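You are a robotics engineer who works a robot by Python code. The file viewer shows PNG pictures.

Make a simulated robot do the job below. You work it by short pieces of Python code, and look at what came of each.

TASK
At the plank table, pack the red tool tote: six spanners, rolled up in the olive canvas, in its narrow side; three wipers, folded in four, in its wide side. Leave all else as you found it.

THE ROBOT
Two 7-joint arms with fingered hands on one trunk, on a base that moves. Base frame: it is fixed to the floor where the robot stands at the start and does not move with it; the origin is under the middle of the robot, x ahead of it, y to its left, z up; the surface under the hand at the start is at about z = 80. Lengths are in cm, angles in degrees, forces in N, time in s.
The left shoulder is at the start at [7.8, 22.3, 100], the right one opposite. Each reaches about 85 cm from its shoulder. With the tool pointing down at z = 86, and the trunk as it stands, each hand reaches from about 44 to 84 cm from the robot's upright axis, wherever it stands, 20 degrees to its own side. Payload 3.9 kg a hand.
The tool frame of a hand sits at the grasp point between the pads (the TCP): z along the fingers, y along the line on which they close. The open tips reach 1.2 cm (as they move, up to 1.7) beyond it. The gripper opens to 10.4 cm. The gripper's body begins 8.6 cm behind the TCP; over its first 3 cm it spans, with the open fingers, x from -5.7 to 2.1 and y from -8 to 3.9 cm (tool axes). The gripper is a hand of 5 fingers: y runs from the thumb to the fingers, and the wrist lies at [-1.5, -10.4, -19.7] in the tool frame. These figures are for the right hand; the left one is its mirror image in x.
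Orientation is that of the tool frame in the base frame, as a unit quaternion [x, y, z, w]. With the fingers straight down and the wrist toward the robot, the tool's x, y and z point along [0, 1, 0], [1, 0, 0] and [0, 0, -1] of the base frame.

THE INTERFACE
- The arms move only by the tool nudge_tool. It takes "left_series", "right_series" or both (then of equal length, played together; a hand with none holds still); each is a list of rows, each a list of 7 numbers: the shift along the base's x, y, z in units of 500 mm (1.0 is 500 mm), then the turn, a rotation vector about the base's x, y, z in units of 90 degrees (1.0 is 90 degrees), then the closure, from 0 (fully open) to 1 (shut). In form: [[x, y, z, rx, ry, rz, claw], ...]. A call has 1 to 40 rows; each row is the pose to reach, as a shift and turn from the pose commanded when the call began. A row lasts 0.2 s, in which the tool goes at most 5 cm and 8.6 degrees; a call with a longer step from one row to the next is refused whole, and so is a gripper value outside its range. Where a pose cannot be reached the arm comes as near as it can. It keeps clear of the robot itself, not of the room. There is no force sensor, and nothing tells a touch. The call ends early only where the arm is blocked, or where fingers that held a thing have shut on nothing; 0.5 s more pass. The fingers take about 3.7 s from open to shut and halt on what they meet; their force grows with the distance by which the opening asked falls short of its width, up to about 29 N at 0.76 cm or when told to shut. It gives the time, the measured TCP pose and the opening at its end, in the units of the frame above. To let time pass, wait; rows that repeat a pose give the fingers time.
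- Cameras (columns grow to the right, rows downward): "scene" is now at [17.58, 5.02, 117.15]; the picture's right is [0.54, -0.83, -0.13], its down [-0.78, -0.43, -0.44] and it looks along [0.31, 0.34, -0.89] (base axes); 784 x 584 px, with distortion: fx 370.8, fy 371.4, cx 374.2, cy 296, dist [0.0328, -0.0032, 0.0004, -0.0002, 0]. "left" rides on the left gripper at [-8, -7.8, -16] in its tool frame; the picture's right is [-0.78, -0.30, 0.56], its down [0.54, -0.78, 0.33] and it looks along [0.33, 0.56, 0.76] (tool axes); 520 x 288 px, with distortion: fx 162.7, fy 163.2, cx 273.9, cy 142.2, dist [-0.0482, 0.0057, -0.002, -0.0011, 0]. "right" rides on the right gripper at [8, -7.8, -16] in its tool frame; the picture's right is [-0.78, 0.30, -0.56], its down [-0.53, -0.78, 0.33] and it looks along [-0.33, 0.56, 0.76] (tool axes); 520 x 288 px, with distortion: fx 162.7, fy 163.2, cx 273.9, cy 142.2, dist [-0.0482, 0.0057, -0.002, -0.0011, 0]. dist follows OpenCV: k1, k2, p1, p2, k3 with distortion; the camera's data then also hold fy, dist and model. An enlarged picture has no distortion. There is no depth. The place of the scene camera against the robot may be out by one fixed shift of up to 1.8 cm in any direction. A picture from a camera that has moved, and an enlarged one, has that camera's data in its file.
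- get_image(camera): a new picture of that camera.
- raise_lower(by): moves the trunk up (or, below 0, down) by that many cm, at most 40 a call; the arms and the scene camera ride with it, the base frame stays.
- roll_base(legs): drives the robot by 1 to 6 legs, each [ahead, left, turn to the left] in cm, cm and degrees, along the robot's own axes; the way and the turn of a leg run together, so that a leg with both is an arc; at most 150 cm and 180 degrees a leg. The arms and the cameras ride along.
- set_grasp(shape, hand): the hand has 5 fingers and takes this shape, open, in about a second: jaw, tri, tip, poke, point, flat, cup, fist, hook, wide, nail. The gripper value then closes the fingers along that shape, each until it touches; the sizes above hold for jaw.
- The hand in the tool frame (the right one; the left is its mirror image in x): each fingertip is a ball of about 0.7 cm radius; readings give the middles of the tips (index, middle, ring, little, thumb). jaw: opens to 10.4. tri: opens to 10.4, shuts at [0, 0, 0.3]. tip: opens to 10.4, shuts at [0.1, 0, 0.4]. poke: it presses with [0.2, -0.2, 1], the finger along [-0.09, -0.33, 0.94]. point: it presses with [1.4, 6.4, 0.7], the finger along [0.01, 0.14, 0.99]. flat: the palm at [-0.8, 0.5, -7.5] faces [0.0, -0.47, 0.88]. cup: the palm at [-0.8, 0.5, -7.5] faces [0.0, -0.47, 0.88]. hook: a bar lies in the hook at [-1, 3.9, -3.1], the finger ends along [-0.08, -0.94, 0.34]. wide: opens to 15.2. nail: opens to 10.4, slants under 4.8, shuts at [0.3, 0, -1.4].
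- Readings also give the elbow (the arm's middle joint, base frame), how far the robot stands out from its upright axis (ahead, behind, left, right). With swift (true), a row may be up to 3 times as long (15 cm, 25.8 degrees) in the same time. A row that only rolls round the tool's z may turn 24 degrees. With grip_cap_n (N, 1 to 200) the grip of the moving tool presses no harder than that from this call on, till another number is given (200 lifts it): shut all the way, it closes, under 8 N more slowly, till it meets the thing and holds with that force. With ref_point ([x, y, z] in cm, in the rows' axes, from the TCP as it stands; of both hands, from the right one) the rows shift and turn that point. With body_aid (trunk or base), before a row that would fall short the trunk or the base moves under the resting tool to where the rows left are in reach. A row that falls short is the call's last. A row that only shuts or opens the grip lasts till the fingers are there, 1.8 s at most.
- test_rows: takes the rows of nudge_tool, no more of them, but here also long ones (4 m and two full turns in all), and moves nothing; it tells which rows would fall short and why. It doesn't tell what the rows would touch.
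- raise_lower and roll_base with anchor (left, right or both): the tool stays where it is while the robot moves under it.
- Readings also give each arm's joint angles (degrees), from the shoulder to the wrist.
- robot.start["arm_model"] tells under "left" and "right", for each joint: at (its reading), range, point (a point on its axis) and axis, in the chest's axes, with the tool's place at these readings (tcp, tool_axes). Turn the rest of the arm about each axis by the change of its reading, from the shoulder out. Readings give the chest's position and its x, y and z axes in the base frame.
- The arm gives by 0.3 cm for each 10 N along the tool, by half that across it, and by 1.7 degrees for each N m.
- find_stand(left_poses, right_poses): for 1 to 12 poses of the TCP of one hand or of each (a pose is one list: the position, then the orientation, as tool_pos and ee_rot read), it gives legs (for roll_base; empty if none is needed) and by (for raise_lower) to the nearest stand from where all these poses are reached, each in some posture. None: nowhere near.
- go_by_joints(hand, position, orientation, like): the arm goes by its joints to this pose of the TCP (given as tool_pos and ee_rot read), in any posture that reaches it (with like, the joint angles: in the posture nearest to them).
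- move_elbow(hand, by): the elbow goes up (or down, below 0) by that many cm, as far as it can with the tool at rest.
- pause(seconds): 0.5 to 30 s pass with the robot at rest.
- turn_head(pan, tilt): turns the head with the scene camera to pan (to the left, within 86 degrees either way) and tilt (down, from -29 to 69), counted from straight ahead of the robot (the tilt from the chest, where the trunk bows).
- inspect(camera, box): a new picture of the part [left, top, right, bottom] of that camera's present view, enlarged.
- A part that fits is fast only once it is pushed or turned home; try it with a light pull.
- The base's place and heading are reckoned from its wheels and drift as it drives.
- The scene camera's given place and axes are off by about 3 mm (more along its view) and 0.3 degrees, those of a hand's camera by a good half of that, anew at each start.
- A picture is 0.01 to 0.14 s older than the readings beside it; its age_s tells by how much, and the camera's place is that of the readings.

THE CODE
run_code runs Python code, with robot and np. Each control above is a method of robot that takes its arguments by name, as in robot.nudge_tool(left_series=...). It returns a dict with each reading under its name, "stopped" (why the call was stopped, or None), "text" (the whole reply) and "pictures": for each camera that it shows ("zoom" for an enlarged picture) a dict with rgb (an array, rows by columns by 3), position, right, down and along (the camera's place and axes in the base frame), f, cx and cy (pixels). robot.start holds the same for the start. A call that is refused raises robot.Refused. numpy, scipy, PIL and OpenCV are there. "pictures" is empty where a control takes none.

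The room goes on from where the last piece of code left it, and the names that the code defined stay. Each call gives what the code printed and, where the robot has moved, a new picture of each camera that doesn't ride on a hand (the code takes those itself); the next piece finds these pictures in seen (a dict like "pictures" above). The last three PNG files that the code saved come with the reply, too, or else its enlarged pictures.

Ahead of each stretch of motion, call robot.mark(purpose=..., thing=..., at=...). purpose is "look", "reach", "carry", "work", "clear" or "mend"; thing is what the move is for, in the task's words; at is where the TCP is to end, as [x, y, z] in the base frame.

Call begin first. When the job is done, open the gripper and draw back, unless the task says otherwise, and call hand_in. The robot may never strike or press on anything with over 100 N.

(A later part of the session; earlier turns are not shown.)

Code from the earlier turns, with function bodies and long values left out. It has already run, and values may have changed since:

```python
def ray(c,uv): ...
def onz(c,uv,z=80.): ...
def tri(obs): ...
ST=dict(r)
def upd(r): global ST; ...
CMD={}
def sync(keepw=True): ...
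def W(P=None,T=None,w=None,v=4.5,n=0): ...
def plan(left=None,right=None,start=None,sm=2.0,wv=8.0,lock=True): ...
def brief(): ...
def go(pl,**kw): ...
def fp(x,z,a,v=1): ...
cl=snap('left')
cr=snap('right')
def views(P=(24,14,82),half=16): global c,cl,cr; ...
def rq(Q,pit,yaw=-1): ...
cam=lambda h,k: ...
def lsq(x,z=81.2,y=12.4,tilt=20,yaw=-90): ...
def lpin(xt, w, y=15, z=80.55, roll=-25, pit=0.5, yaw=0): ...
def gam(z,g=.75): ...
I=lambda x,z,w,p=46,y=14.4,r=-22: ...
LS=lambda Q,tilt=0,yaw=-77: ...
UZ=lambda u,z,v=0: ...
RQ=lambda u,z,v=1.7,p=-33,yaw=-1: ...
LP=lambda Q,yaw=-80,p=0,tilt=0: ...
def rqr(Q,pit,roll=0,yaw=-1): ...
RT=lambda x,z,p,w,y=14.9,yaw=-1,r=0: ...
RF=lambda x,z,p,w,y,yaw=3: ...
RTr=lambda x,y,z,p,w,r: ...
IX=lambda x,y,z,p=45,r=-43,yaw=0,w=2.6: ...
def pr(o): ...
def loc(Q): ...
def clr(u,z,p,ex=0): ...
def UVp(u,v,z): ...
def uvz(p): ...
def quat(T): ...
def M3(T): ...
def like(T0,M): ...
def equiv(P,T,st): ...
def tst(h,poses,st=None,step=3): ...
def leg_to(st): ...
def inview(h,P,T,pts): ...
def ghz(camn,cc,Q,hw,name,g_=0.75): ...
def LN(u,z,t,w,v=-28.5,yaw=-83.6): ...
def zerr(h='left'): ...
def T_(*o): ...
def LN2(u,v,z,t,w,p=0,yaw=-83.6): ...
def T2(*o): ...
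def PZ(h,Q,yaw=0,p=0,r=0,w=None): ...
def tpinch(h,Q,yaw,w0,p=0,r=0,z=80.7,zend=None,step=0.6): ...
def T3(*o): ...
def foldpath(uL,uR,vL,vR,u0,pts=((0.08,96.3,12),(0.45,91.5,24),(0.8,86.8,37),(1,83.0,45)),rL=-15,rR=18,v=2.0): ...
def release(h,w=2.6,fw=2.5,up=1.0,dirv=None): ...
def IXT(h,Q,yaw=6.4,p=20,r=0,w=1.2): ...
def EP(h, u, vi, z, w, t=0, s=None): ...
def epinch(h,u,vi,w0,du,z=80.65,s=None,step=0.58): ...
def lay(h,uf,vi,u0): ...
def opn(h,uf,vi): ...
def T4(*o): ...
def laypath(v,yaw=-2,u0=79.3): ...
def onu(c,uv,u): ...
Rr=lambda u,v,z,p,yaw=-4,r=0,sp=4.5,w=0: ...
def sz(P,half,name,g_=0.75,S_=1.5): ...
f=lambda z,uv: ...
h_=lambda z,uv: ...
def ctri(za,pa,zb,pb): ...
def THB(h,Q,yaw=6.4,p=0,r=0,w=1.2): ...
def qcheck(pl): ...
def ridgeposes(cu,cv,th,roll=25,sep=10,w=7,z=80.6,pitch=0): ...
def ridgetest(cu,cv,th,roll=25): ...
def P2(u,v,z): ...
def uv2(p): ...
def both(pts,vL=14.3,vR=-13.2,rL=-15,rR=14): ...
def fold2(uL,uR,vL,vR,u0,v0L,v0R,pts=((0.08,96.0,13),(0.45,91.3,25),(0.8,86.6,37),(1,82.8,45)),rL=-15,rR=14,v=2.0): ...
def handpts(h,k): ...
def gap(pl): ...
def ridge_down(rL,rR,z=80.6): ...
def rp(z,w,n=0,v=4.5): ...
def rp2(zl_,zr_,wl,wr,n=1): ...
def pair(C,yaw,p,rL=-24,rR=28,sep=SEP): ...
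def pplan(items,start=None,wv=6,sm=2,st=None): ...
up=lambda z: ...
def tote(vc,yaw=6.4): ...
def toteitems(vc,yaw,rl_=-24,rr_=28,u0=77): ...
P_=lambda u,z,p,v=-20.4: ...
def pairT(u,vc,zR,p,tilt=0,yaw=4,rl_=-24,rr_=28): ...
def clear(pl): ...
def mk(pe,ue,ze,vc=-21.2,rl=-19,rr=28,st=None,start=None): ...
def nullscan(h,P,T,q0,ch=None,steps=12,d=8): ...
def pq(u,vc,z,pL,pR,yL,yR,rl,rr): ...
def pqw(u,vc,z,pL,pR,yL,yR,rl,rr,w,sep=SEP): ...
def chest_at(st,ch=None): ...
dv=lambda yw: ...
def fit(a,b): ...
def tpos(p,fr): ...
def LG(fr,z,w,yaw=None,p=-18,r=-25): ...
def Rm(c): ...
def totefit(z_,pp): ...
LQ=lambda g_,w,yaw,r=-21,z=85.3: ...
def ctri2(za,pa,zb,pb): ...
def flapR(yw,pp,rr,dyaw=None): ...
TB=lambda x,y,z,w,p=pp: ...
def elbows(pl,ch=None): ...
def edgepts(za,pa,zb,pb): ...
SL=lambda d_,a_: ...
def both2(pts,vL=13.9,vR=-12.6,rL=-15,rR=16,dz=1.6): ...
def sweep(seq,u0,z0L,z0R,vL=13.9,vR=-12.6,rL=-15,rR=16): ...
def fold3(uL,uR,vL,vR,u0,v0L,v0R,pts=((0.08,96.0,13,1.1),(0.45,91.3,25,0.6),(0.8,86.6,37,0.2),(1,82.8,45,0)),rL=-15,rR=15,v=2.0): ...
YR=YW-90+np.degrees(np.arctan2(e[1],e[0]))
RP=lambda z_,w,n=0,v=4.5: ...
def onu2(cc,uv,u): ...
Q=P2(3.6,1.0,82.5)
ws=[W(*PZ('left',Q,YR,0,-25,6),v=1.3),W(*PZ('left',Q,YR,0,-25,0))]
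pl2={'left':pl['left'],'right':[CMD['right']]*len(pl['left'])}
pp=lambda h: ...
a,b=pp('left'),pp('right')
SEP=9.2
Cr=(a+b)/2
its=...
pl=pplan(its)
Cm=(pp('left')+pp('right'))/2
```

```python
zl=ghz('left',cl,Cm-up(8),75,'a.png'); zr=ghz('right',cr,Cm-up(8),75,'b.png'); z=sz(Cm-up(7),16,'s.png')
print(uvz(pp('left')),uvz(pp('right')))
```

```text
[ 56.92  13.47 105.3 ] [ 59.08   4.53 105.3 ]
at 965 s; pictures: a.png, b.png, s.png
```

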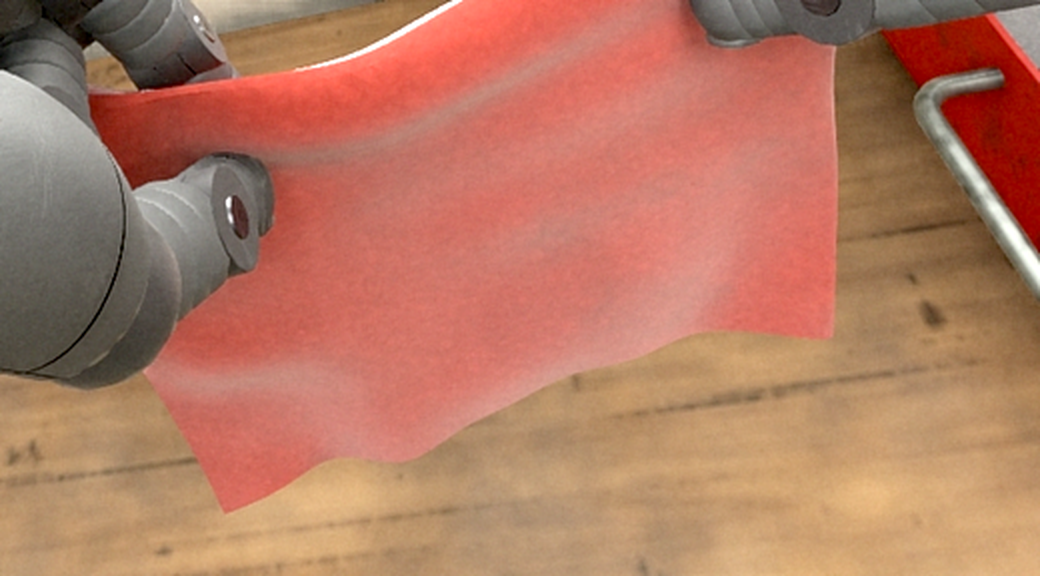

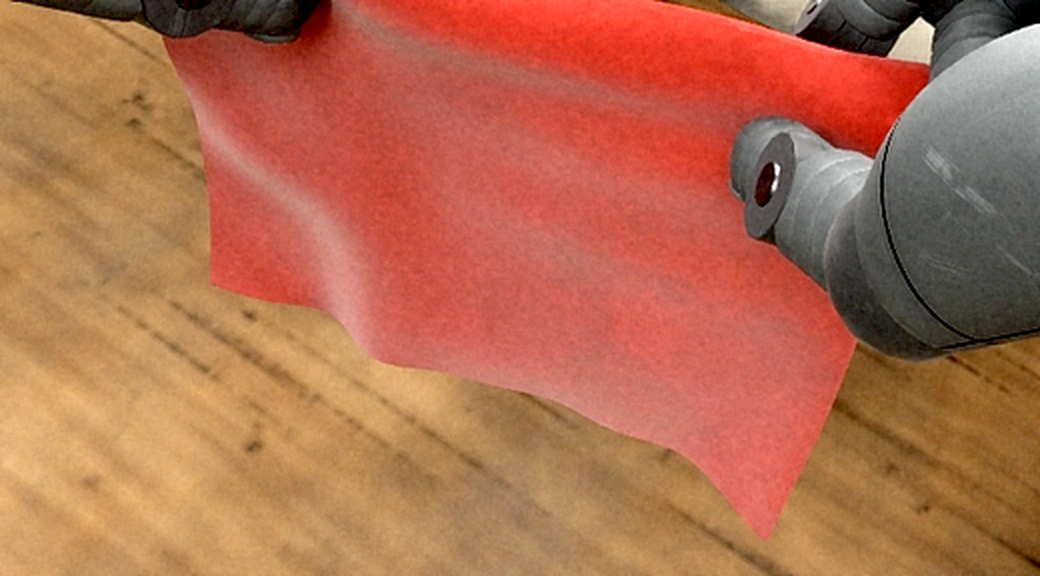

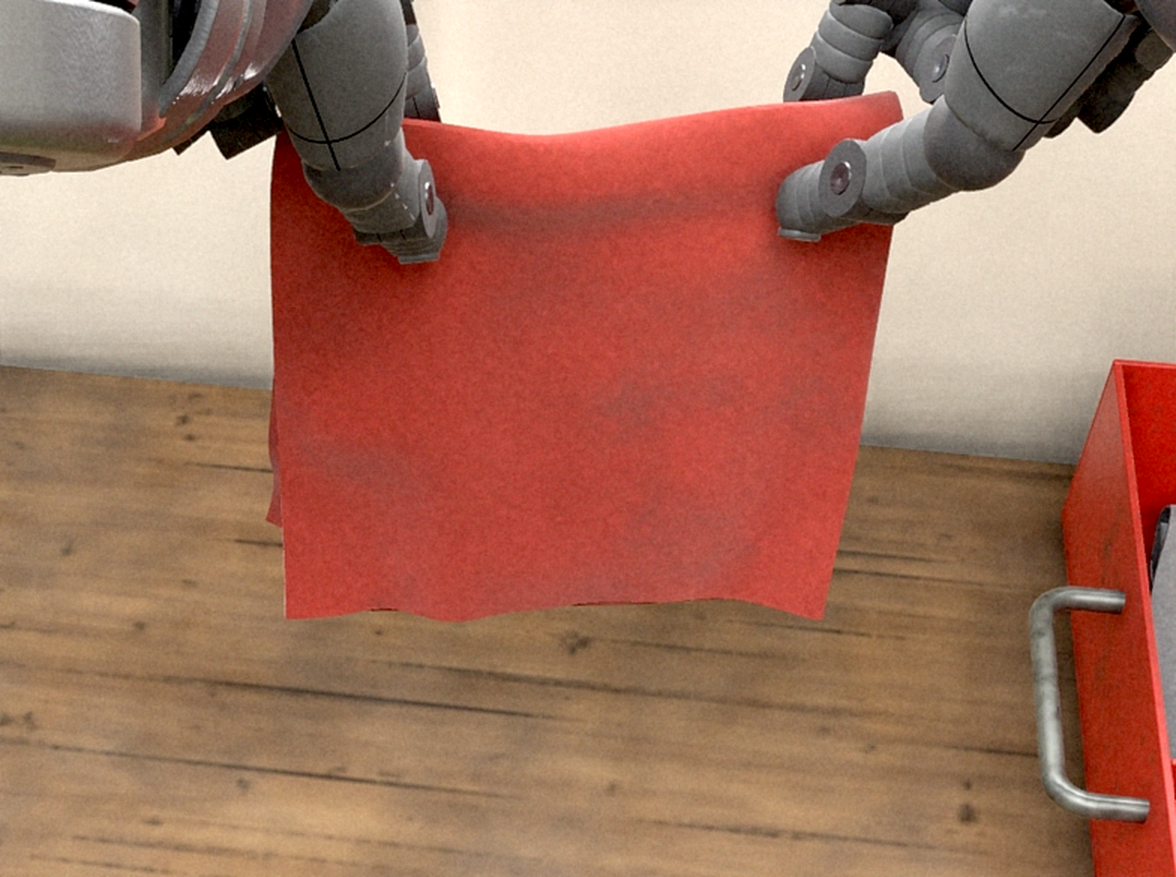

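```python
for nm,o in dict(NL=[h_(zl,(225,513)),h_(zr,(212,285)),f(z,(287,618))],NR=[h_(zl,(833,338)),h_(zr,(766,540)),f(z,(822,618))]).items():
    P,e=tri(o); d=P-Cm; print(nm,uvz(P),np.round(e,2),'fwd,left,down',np.round([d@dv(20),d@dv(110),-d[2]],2))
    P,e=tri(o[:2]); d=P-Cm; print('  hands only',np.round([d@dv(20),d@dv(110),-d[2]],2),np.round(e,2))
# far-left corner: ray only
p0=np.array(z['position']); r0=ray(z,(267/1.5,523/1.5))[0]
for fw in (0,1,2,3,4):
    t=(fw+(Cm-p0)@dv(20))/(r0@dv(20)); d=p0+t*r0-Cm; print(fw,np.round([d@dv(20),d@dv(110),-d[2]],2))
print(ST['robot x, y, heading'],ST['chest position'],ST['trunk travel left (down, up)'])
```

```text
NL [55.28 16.9  93.19] [0.06 0.03 0.08] fwd,left,down [-0.79  8.32 12.11]
  hands only [-0.88  8.23 11.94] [0.02 0.02]
NR [57.65  1.8  93.28] [0.02 0.07 0.07] fwd,left,down [-2.03 -6.91 12.02]
  hands only [-1.97 -6.99 12.22] [0.01 0.01]
0 [0.   8.85 9.32]
1 [ 1.    8.82 10.12]
2 [ 2.    8.78 10.91]
3 [ 3.    8.75 11.7 ]
4 [ 4.    8.72 12.5 ]
[-1.72, 5.39, 15.9] [-3.41, 5.38, 116.95] [-28.4, 10.7]
at 965 s; pictures: none, as the robot has not moved
```

```python
robot.mark(purpose='carry',thing='red wiper',at=list(map(float,UVp(56.5,-15,105.3))))
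r=upd(robot.roll_base(legs=[leg_to((-0.3,2,-4))])); print(r['stopped'],ST['robot x, y, heading'])
sync(); CMD['left'][2]=0; CMD['right'][2]=0
brief(); print(uvz(pp('left')),uvz(pp('right')))
views(); z=sz(UVp(65,-31,85),30,'s.png')
```

```text
None [-0.52, 2.7, -4.5]
left [57.55, -4.27, 105.67] ypr [ -0.47 -15.97 -23.76] w 0.78 q [110.6, 23.5, -108.0, 99.7, 46.2, -52.5, 108.4] elb [33.7, 33.6, 125.9] err [0. 0. 0.]
right [57.47, -13.83, 105.59] ypr [ -0.59 -16.11  28.02] w 1.09 q [118.6, 45.1, -122.0, 102.0, -121.6, 23.5, -93.2] elb [20.5, -43.5, 126.59] err [0. 0. 0.]
[ 56.79 -10.81 105.36] [ 55.68 -20.   105.29]
at 968 s; pictures: scene, h.png, s.png
```

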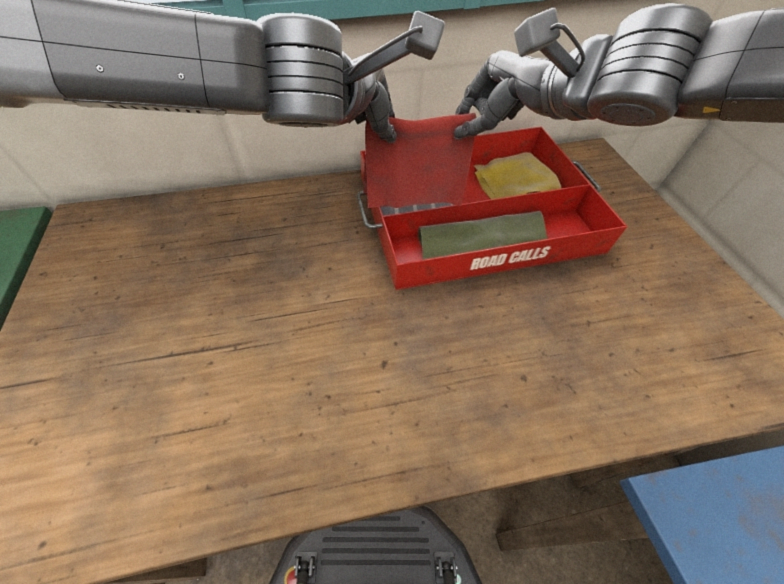

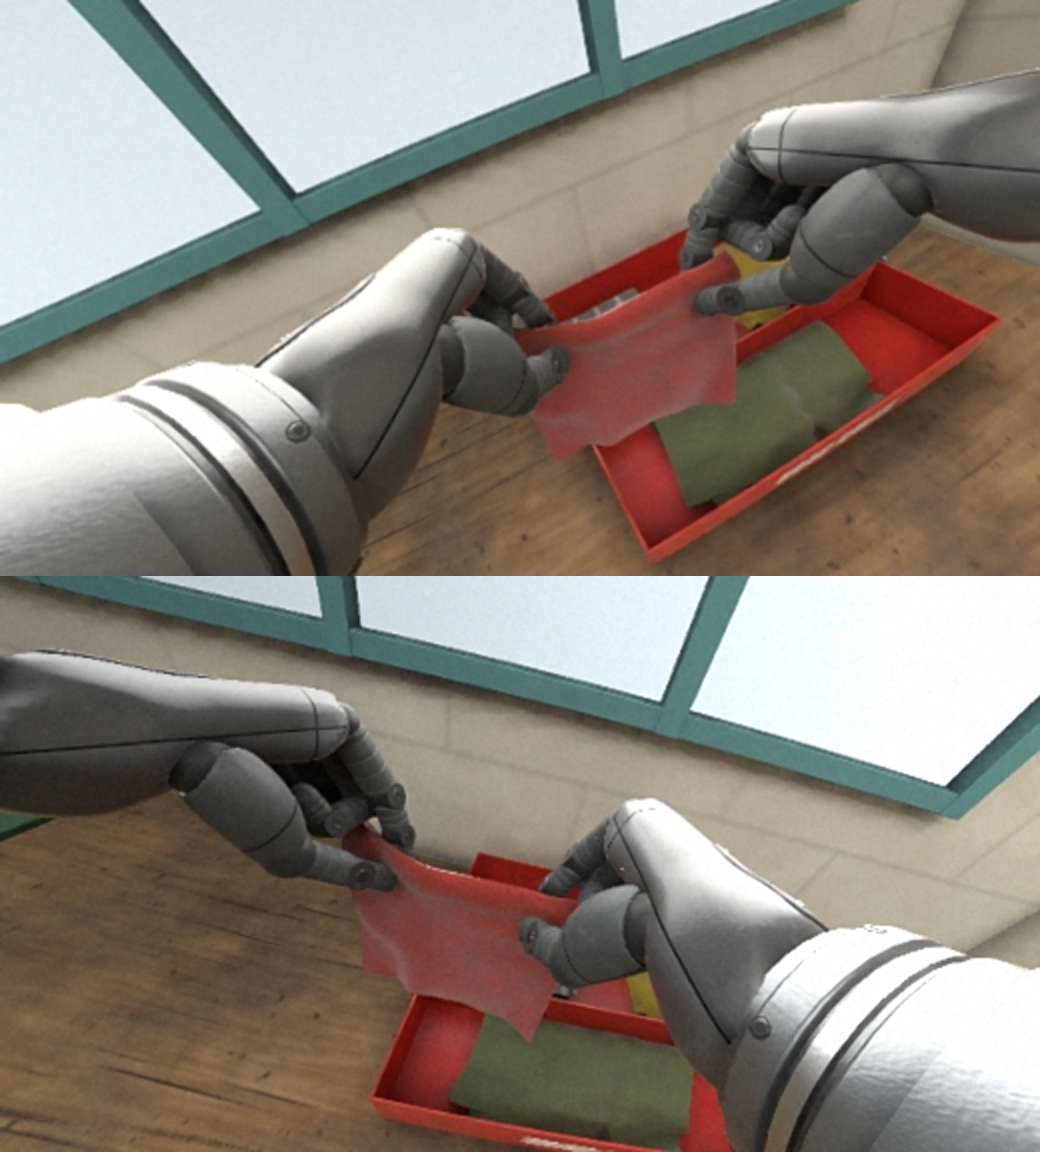

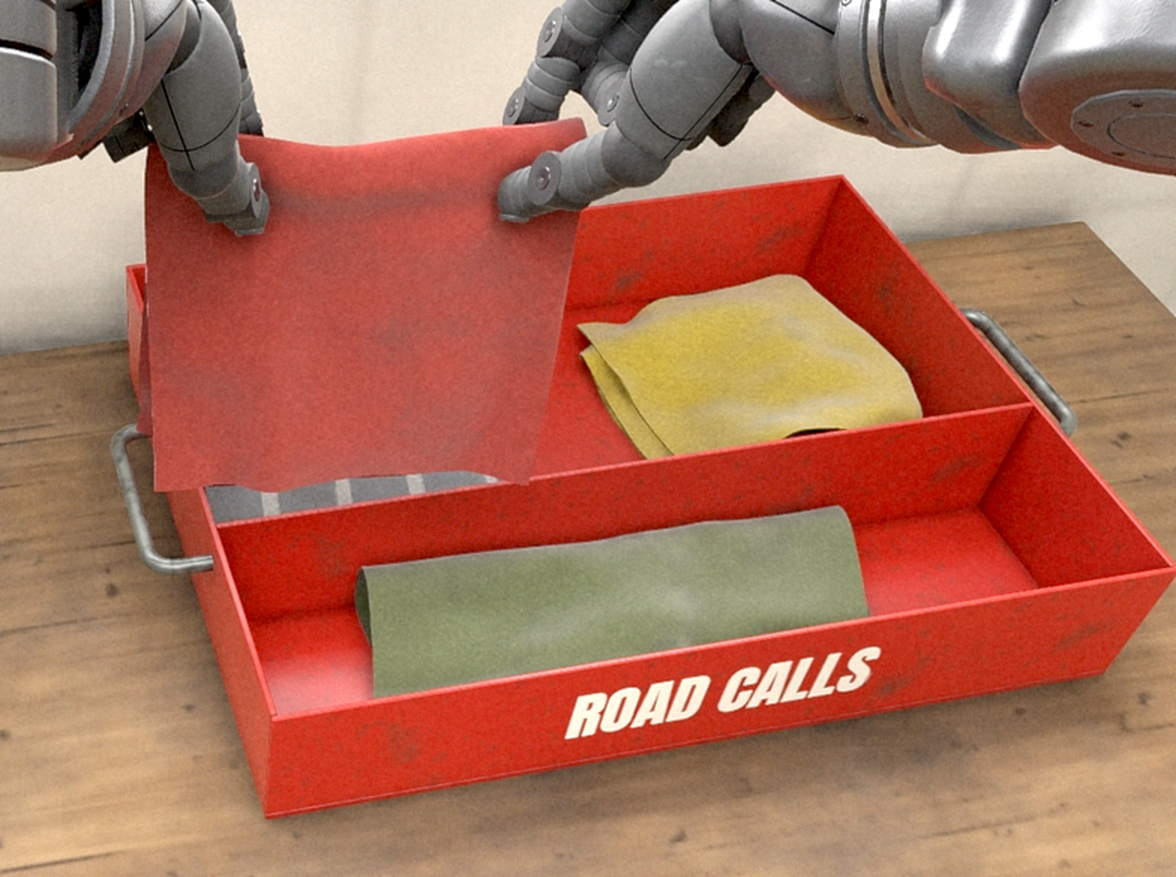

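```python
totefit(z,dict(NL=(272,716),FL=(127,266),FR=(843,176),NR=(1176,568),DL=(216,525),DR=(1033,404)))
vc=-21.6
pl0=pplan([(pairT(55.0,vc,105.6,-22,0.0),2.2)])
print(qcheck(pl0),elbows(pl0),min(gap(pl0)))
```

```text
[[48.8, -10.4], [81.5, -9.8], [82.2, -51.7], [49.5, -52.3], [60.6, -10.4], [61.3, -51.9]] turn 1.0 centre off [0.69 0.48] grip pt [ 60.85 -20.61] err 0.15
OK {'left': ([35.0, 27.0, 125.0], [109, 12, -107, 96, 38, -63, 119], np.float64(0.0)), 'right': ([19.0, -45.0, 126.0], [124, 51, -133, 100, -114, 8, -108], np.float64(0.0))} 3.1
at 969 s; pictures: scene
```

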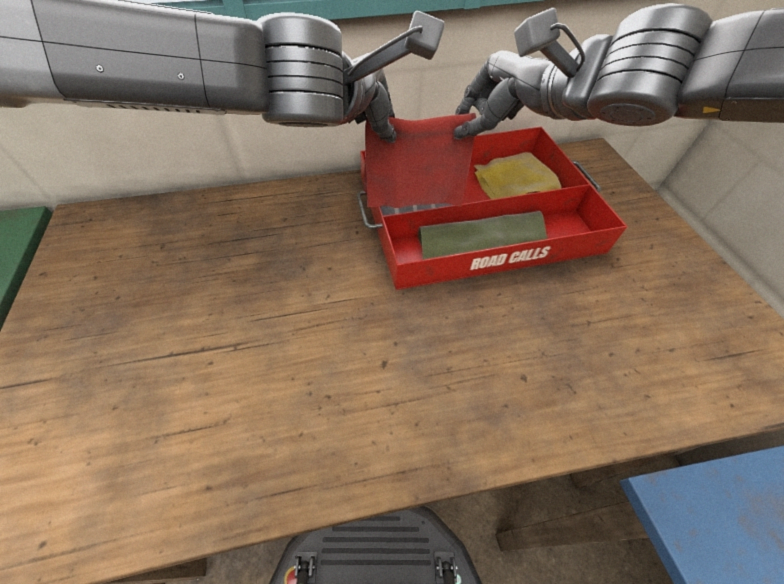

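```python
vc=-21.1
pl0=pplan([(pairT(55.5,vc,105.4,-20,0.0,yaw=5),2.0)])
robot.mark(purpose='carry',thing='red wiper',at=list(map(float,UVp(55.5,vc,98.4))))
go(pl0)
r=upd(robot.raise_lower(by=-7)); print(r['stopped'])
sync(); CMD['left'][2]=0; CMD['right'][2]=0
brief(); print(uvz(pp('left')),uvz(pp('right')))
its=[(pairT(56.2,vc,96.3,-20,0,5),1.6),(pairT(58.3,vc,94.9,-20,0,5),1.6),(pairT(61.5,vc,93.2,-19,0,5),1.8),(pairT(65.3,vc,90.1,-16,0,5),2.0),
     (pq(68.3,vc,88.0,-13,-16,3,-1,-18,30),2.2),(pq(71.2,vc,86.7,-12,-19,2,-6,-19.5,32),2.2),(pq(74.3,vc,86.0,-12,-21,1,-10,-20.5,34),2.0)]
pl=pplan(its)
print(len(pl['left']),min(gap(pl)),qcheck(pl),elbows(pl),clear(pl))
views(); z=sz(UVp(62,-21,88),20,'s.png')
```

```text
t 970.8 rows 5 wall 11
None
left [56.92, -10.01, 98.84] ypr [  5.06 -20.11 -23.95] w 0.78 q [73.2, 7.4, -59.0, 99.9, 14.2, -87.1, 79.9] elb [36.0, 24.6, 97.5] err [0. 0. 0.]
right [57.68, -19.45, 98.8] ypr [  4.99 -20.22  28.08] w 1.09 q [89.3, 59.0, -77.8, 102.8, -106.3, 34.7, -134.8] elb [18.3, -48.4, 107.6] err [0. 0. 0.]
[ 55.56 -16.44  98.54] [ 55.26 -25.6   98.51]
15 1.4 OK {'left': ([35.0, 25.0, 96.0], [80, -6, -58, 32, 33, -43, 51], np.float64(0.0)), 'right': ([30.0, -35.0, 101.0], [81, 26, -81, 50, -103, 16, -144], np.float64(0.0))} {'lleft': 2.1, 'ldiv': 3.9, 'lfar': 4.1, 'rdiv': 3.4}
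at 973 s; pictures: scene, h.png, s.png
```

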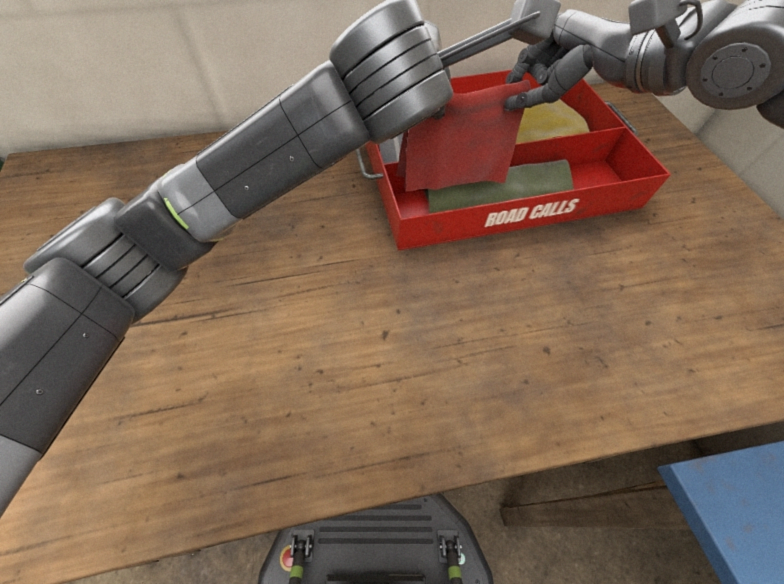

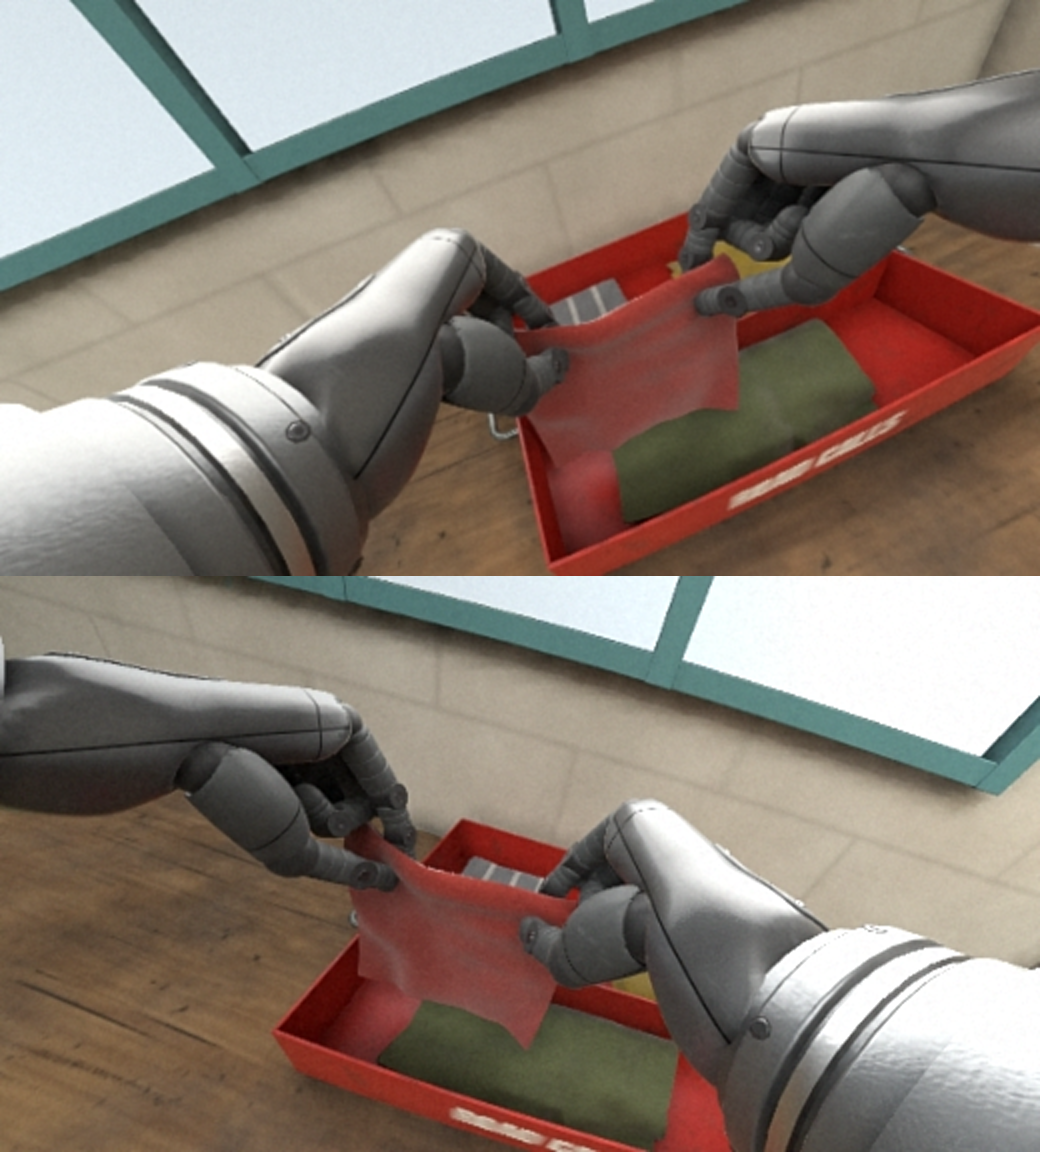

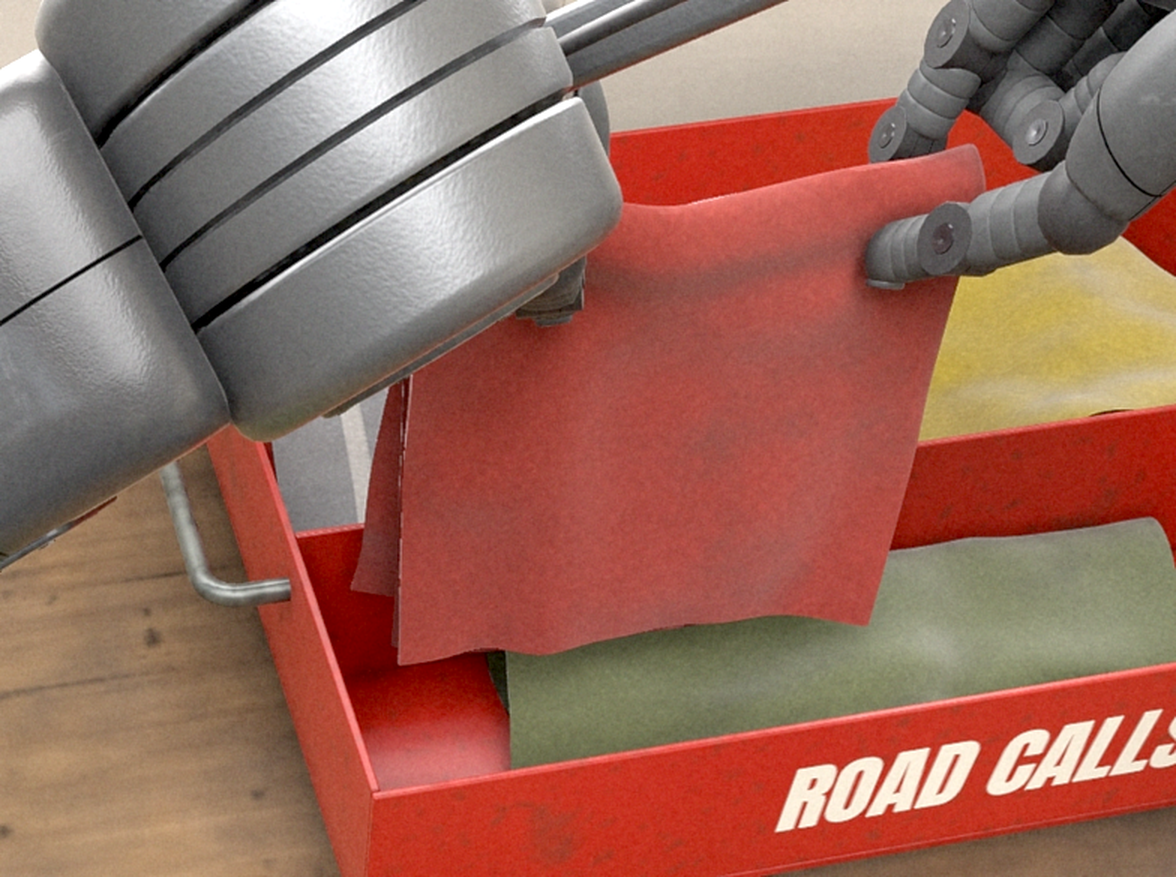

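```python
robot.mark(purpose='carry',thing='red wiper',at=list(map(float,UVp(74.3,vc,86.0))))
go(pl)
brief()
views(); z=sz(UVp(68,-21,84),16,'s.png')
```

```text
t 977.0 rows 15 wall 47
left [75.94, -8.01, 86.12] ypr [  1.34 -11.97 -20.46] w 0.78 q [82.3, -4.6, -65.9, 32.8, 38.2, -42.2, 54.9] elb [36.7, 17.6, 102.2] err [ 0.14 -0.03 -0.2 ]
right [76.56, -17.42, 86.11] ypr [ -9.82 -20.88  34.08] w 1.09 q [80.3, 25.9, -79.6, 50.1, -102.9, 16.8, -145.7] elb [30.1, -34.8, 101.3] err [ 0.19  0.03 -0.16]
at 977 s; pictures: scene, h.png, s.png
```

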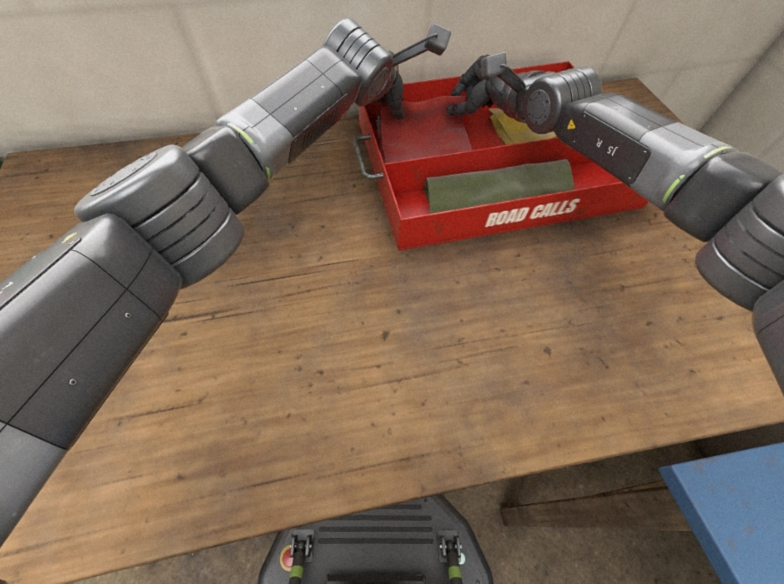

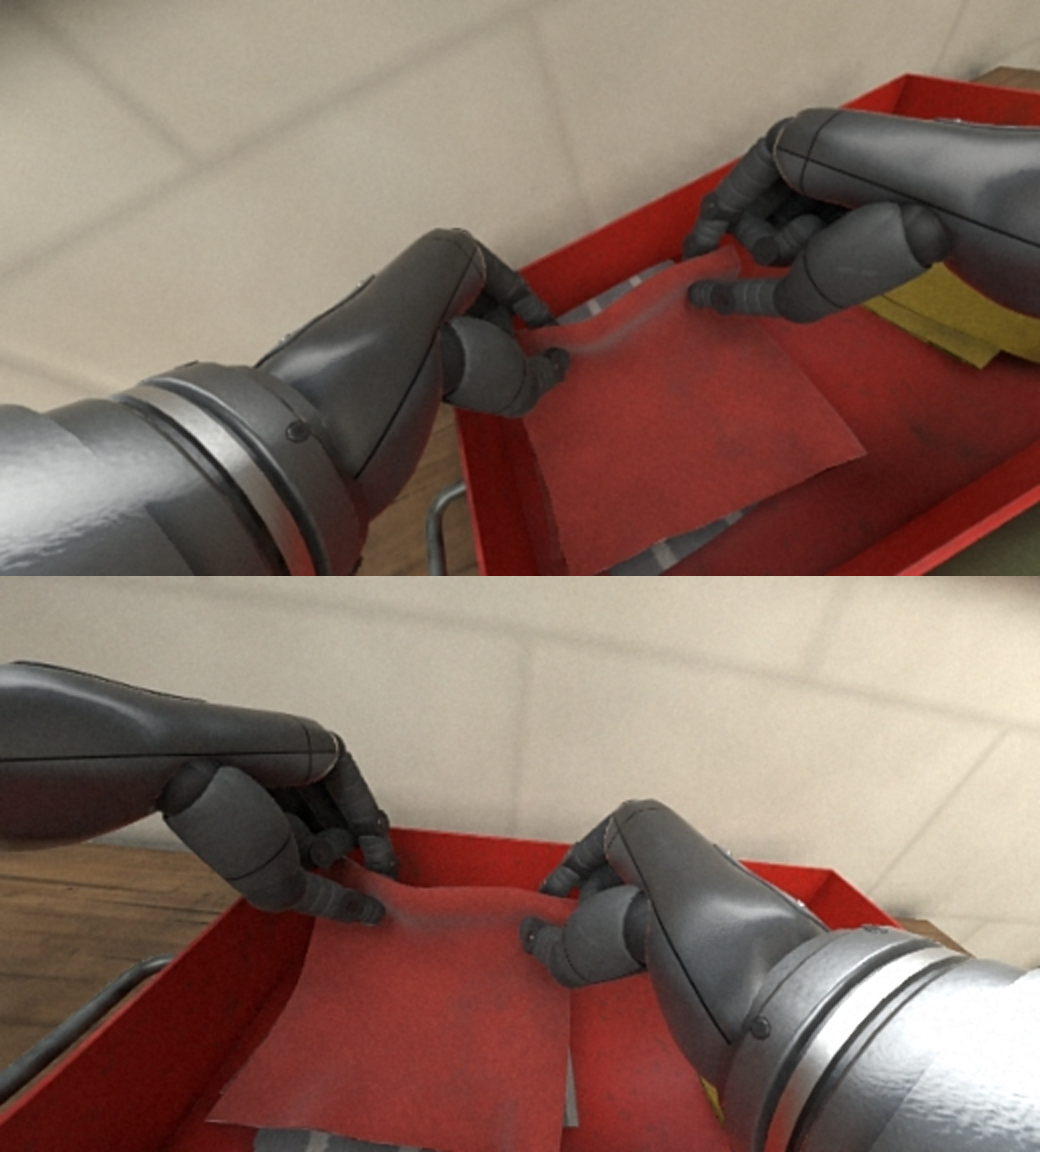

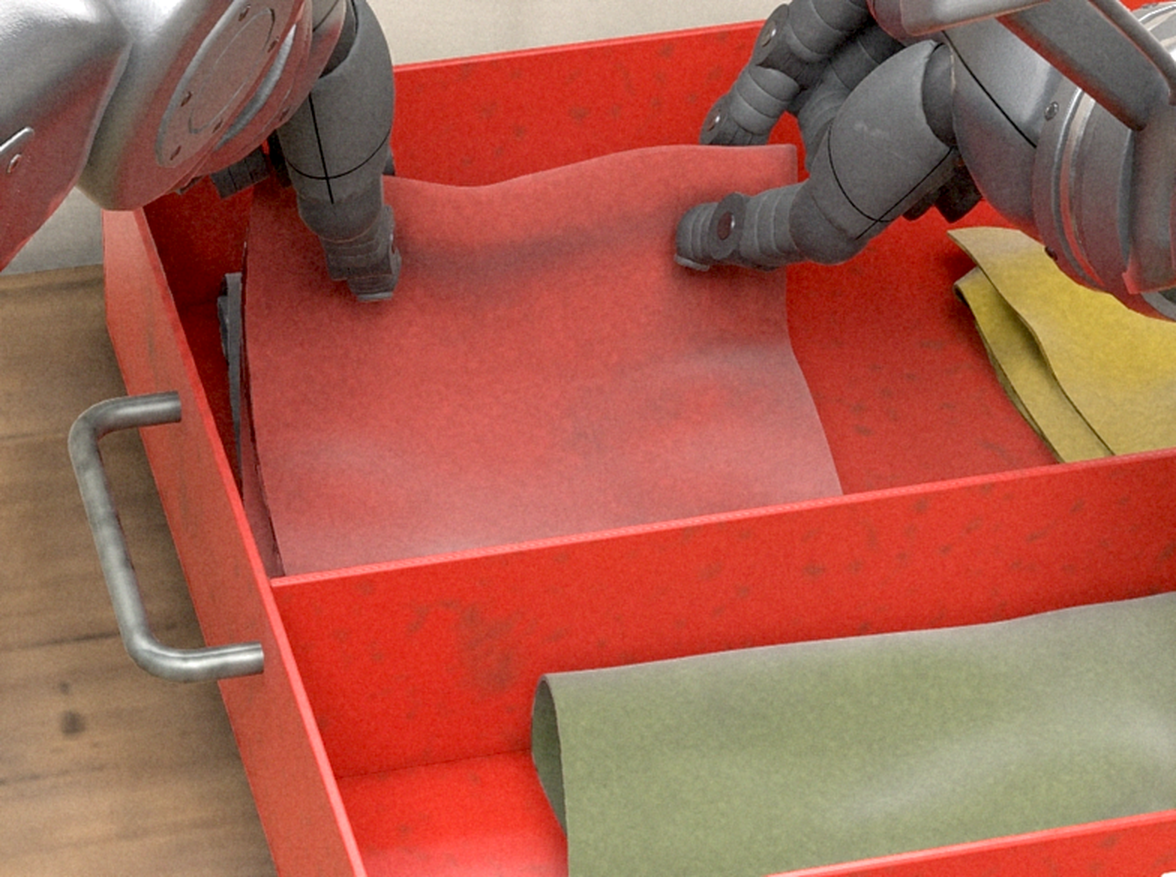

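```python
zr=ghz('right',cr,UVp(66,-15,83),90,'b.png',0.55); zl=ghz('left',cl,UVp(66,-22,83),100,'a.png',0.55); z=sz(UVp(69,-13,84),8,'s.png',0.6)
for nm,o in dict(NL=(cr,(207/2,(1120-576)/2)),NR=(cl,(866/2,454/2))).items(): print(nm,[uvz(onz(o[0],o[1],zz)) for zz in (82.5,83.2,84)])
```

```text
NL [array([ 64.49, -12.58,  82.5 ]), array([ 64.32, -13.06,  83.2 ]), array([ 64.13, -13.59,  84.  ])]
NR [array([ 63.72, -27.23,  82.5 ]), array([ 63.7 , -26.87,  83.2 ]), array([ 63.68, -26.46,  84.  ])]
at 977 s; pictures: b.png, a.png, s.png
```

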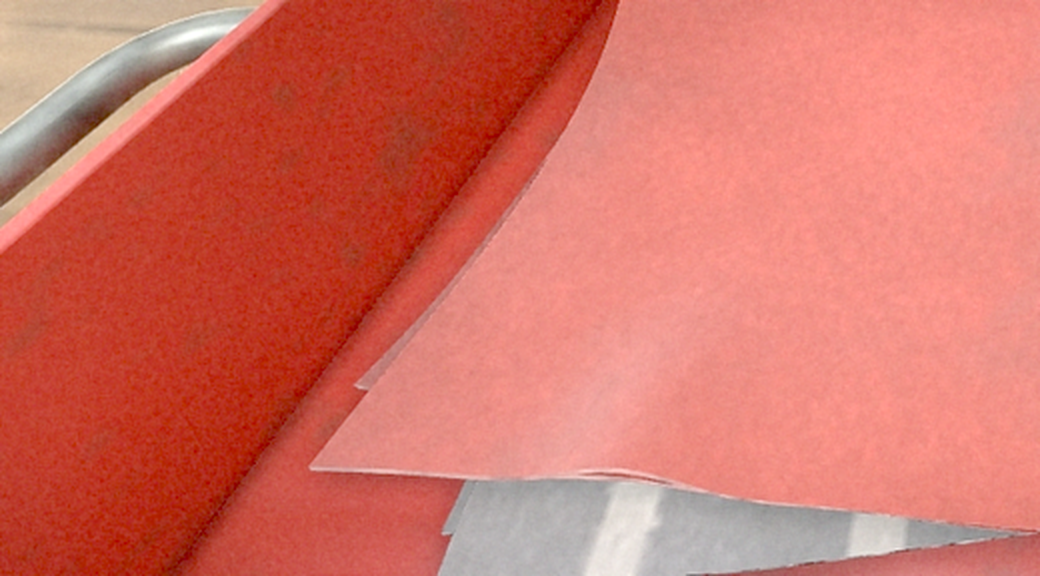

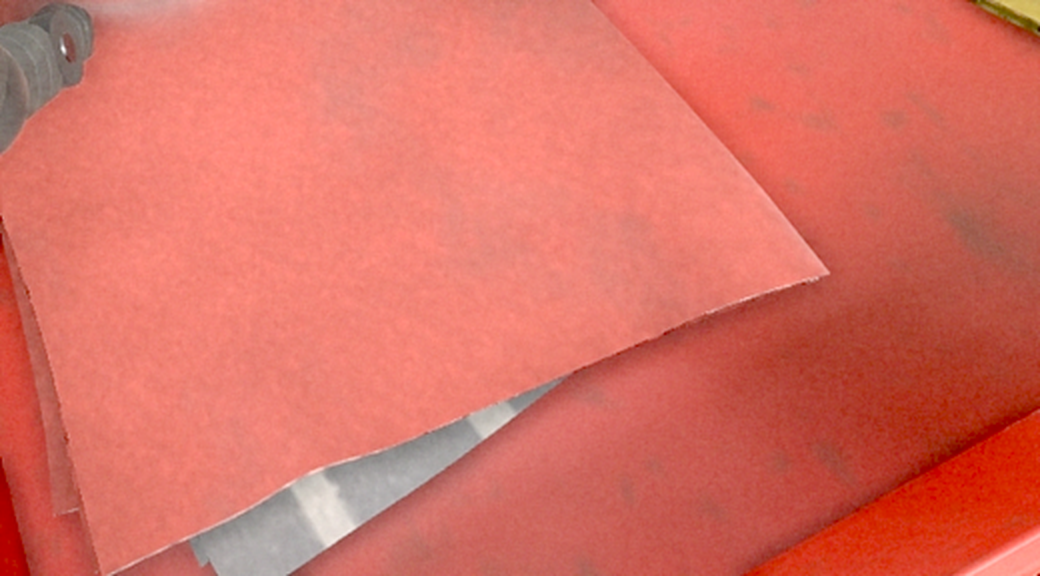

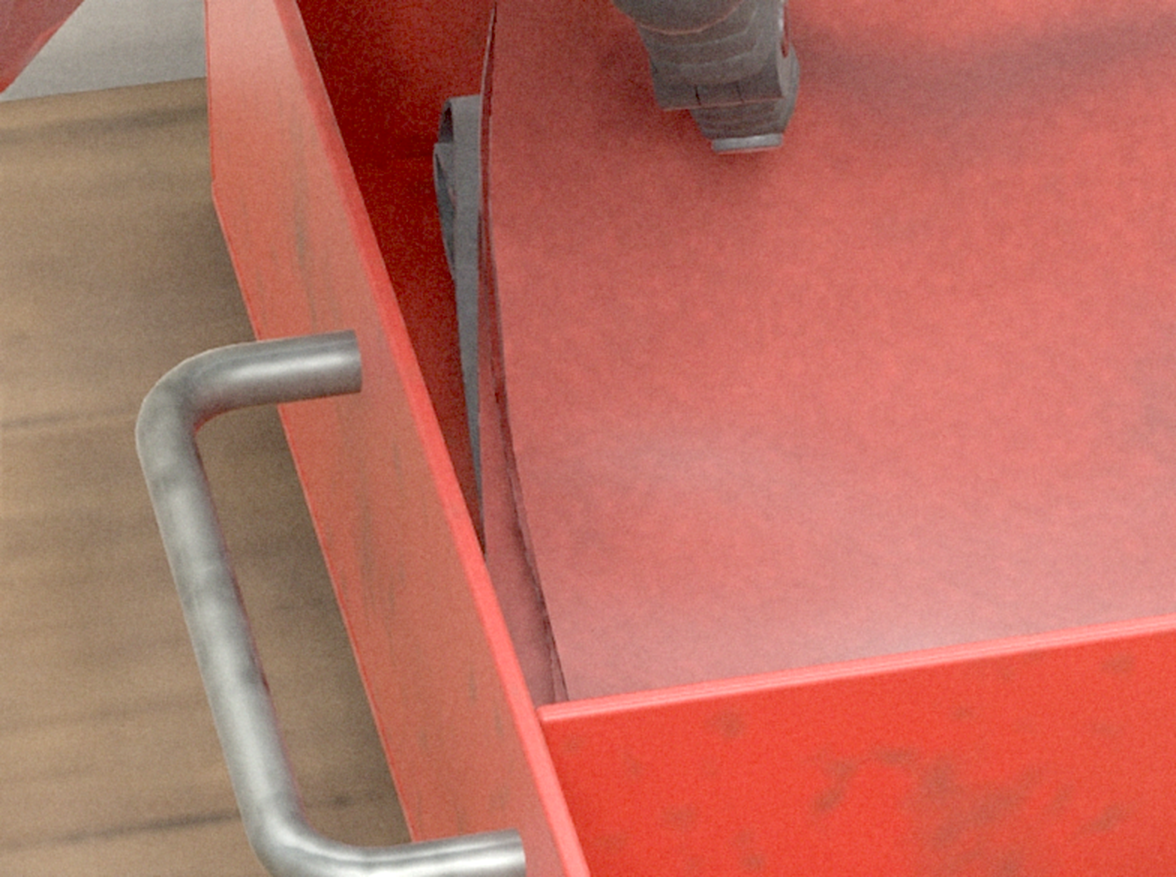

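```python
def pw(items):
    L=[];R=[]
    for (l,r),sp in items: L.append(W(*l,v=sp));R.append(W(*r,v=sp))
    return plan(left=L,right=R,wv=6)
CMD['left'][2]=0.6; CMD['right'][2]=0.8
its=[(pqw(74.6,vc,85.7,-12,-21,1,-10,-20.5,34,1.6,SEP),1.0),(pqw(75.6,vc,85.6,-12,-21,1,-10,-20.5,34,3.6,SEP),1.0),
     (pqw(76.1,vc,87.8,-14,-22,1,-10,-20.5,34,3.6,SEP+0.6),1.3),(pqw(75.3,vc,92,-20,-26,1,-10,-20.5,34,3.6,SEP+2),2.2),(pqw(69,vc-2,97,-26,-30,1,-10,-20.5,30,3.6,SEP+10),3.0)]
pl=pw(its)
print(len(pl['left']),min(gap(pl)),qcheck(pl),elbows(pl),clear(pl))
```

```text
15 1.8 OK {'left': ([37.0, 28.0, 102.0], [82, 14, -67, 76, 22, -58, 74], np.float64(0.0)), 'right': ([31.0, -34.0, 101.0], [85, 45, -76, 76, -125, 23, -127], np.float64(0.0))} {'lleft': 1.8, 'lfar': 2.0, 'lwall': 3.6, 'rdiv': 4.5, 'rfar': 2.7}
at 977 s; pictures: scene
```

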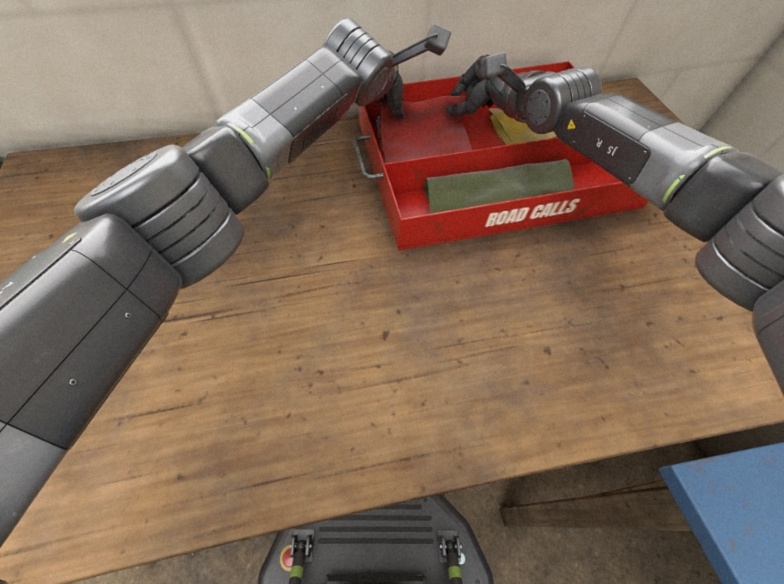

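```python
robot.mark(purpose='clear',thing='red wiper',at=list(map(float,UVp(69,vc-2,97))))
go(pl)
brief()
views(); z=sz(UVp(70,-31,83),24,'s.png',0.65)
```

```text
t 980.6 rows 15 wall 13
left [70.38, -5.59, 97.11] ypr [  1.14 -25.61 -20.39] w 3.49 q [90.0, 15.4, -80.7, 76.0, 27.2, -55.2, 83.5] elb [37.8, 28.7, 106.2] err [ 0.05 -0.02 -0.18]
right [71.78, -25.03, 97.17] ypr [-10.03 -29.63  30.08] w 3.55 q [84.9, 45.0, -76.2, 75.1, -123.4, 22.9, -127.6] elb [24.3, -43.6, 105.0] err [ 0.15 -0.04 -0.09]
at 981 s; pictures: scene, h.png, s.png
```

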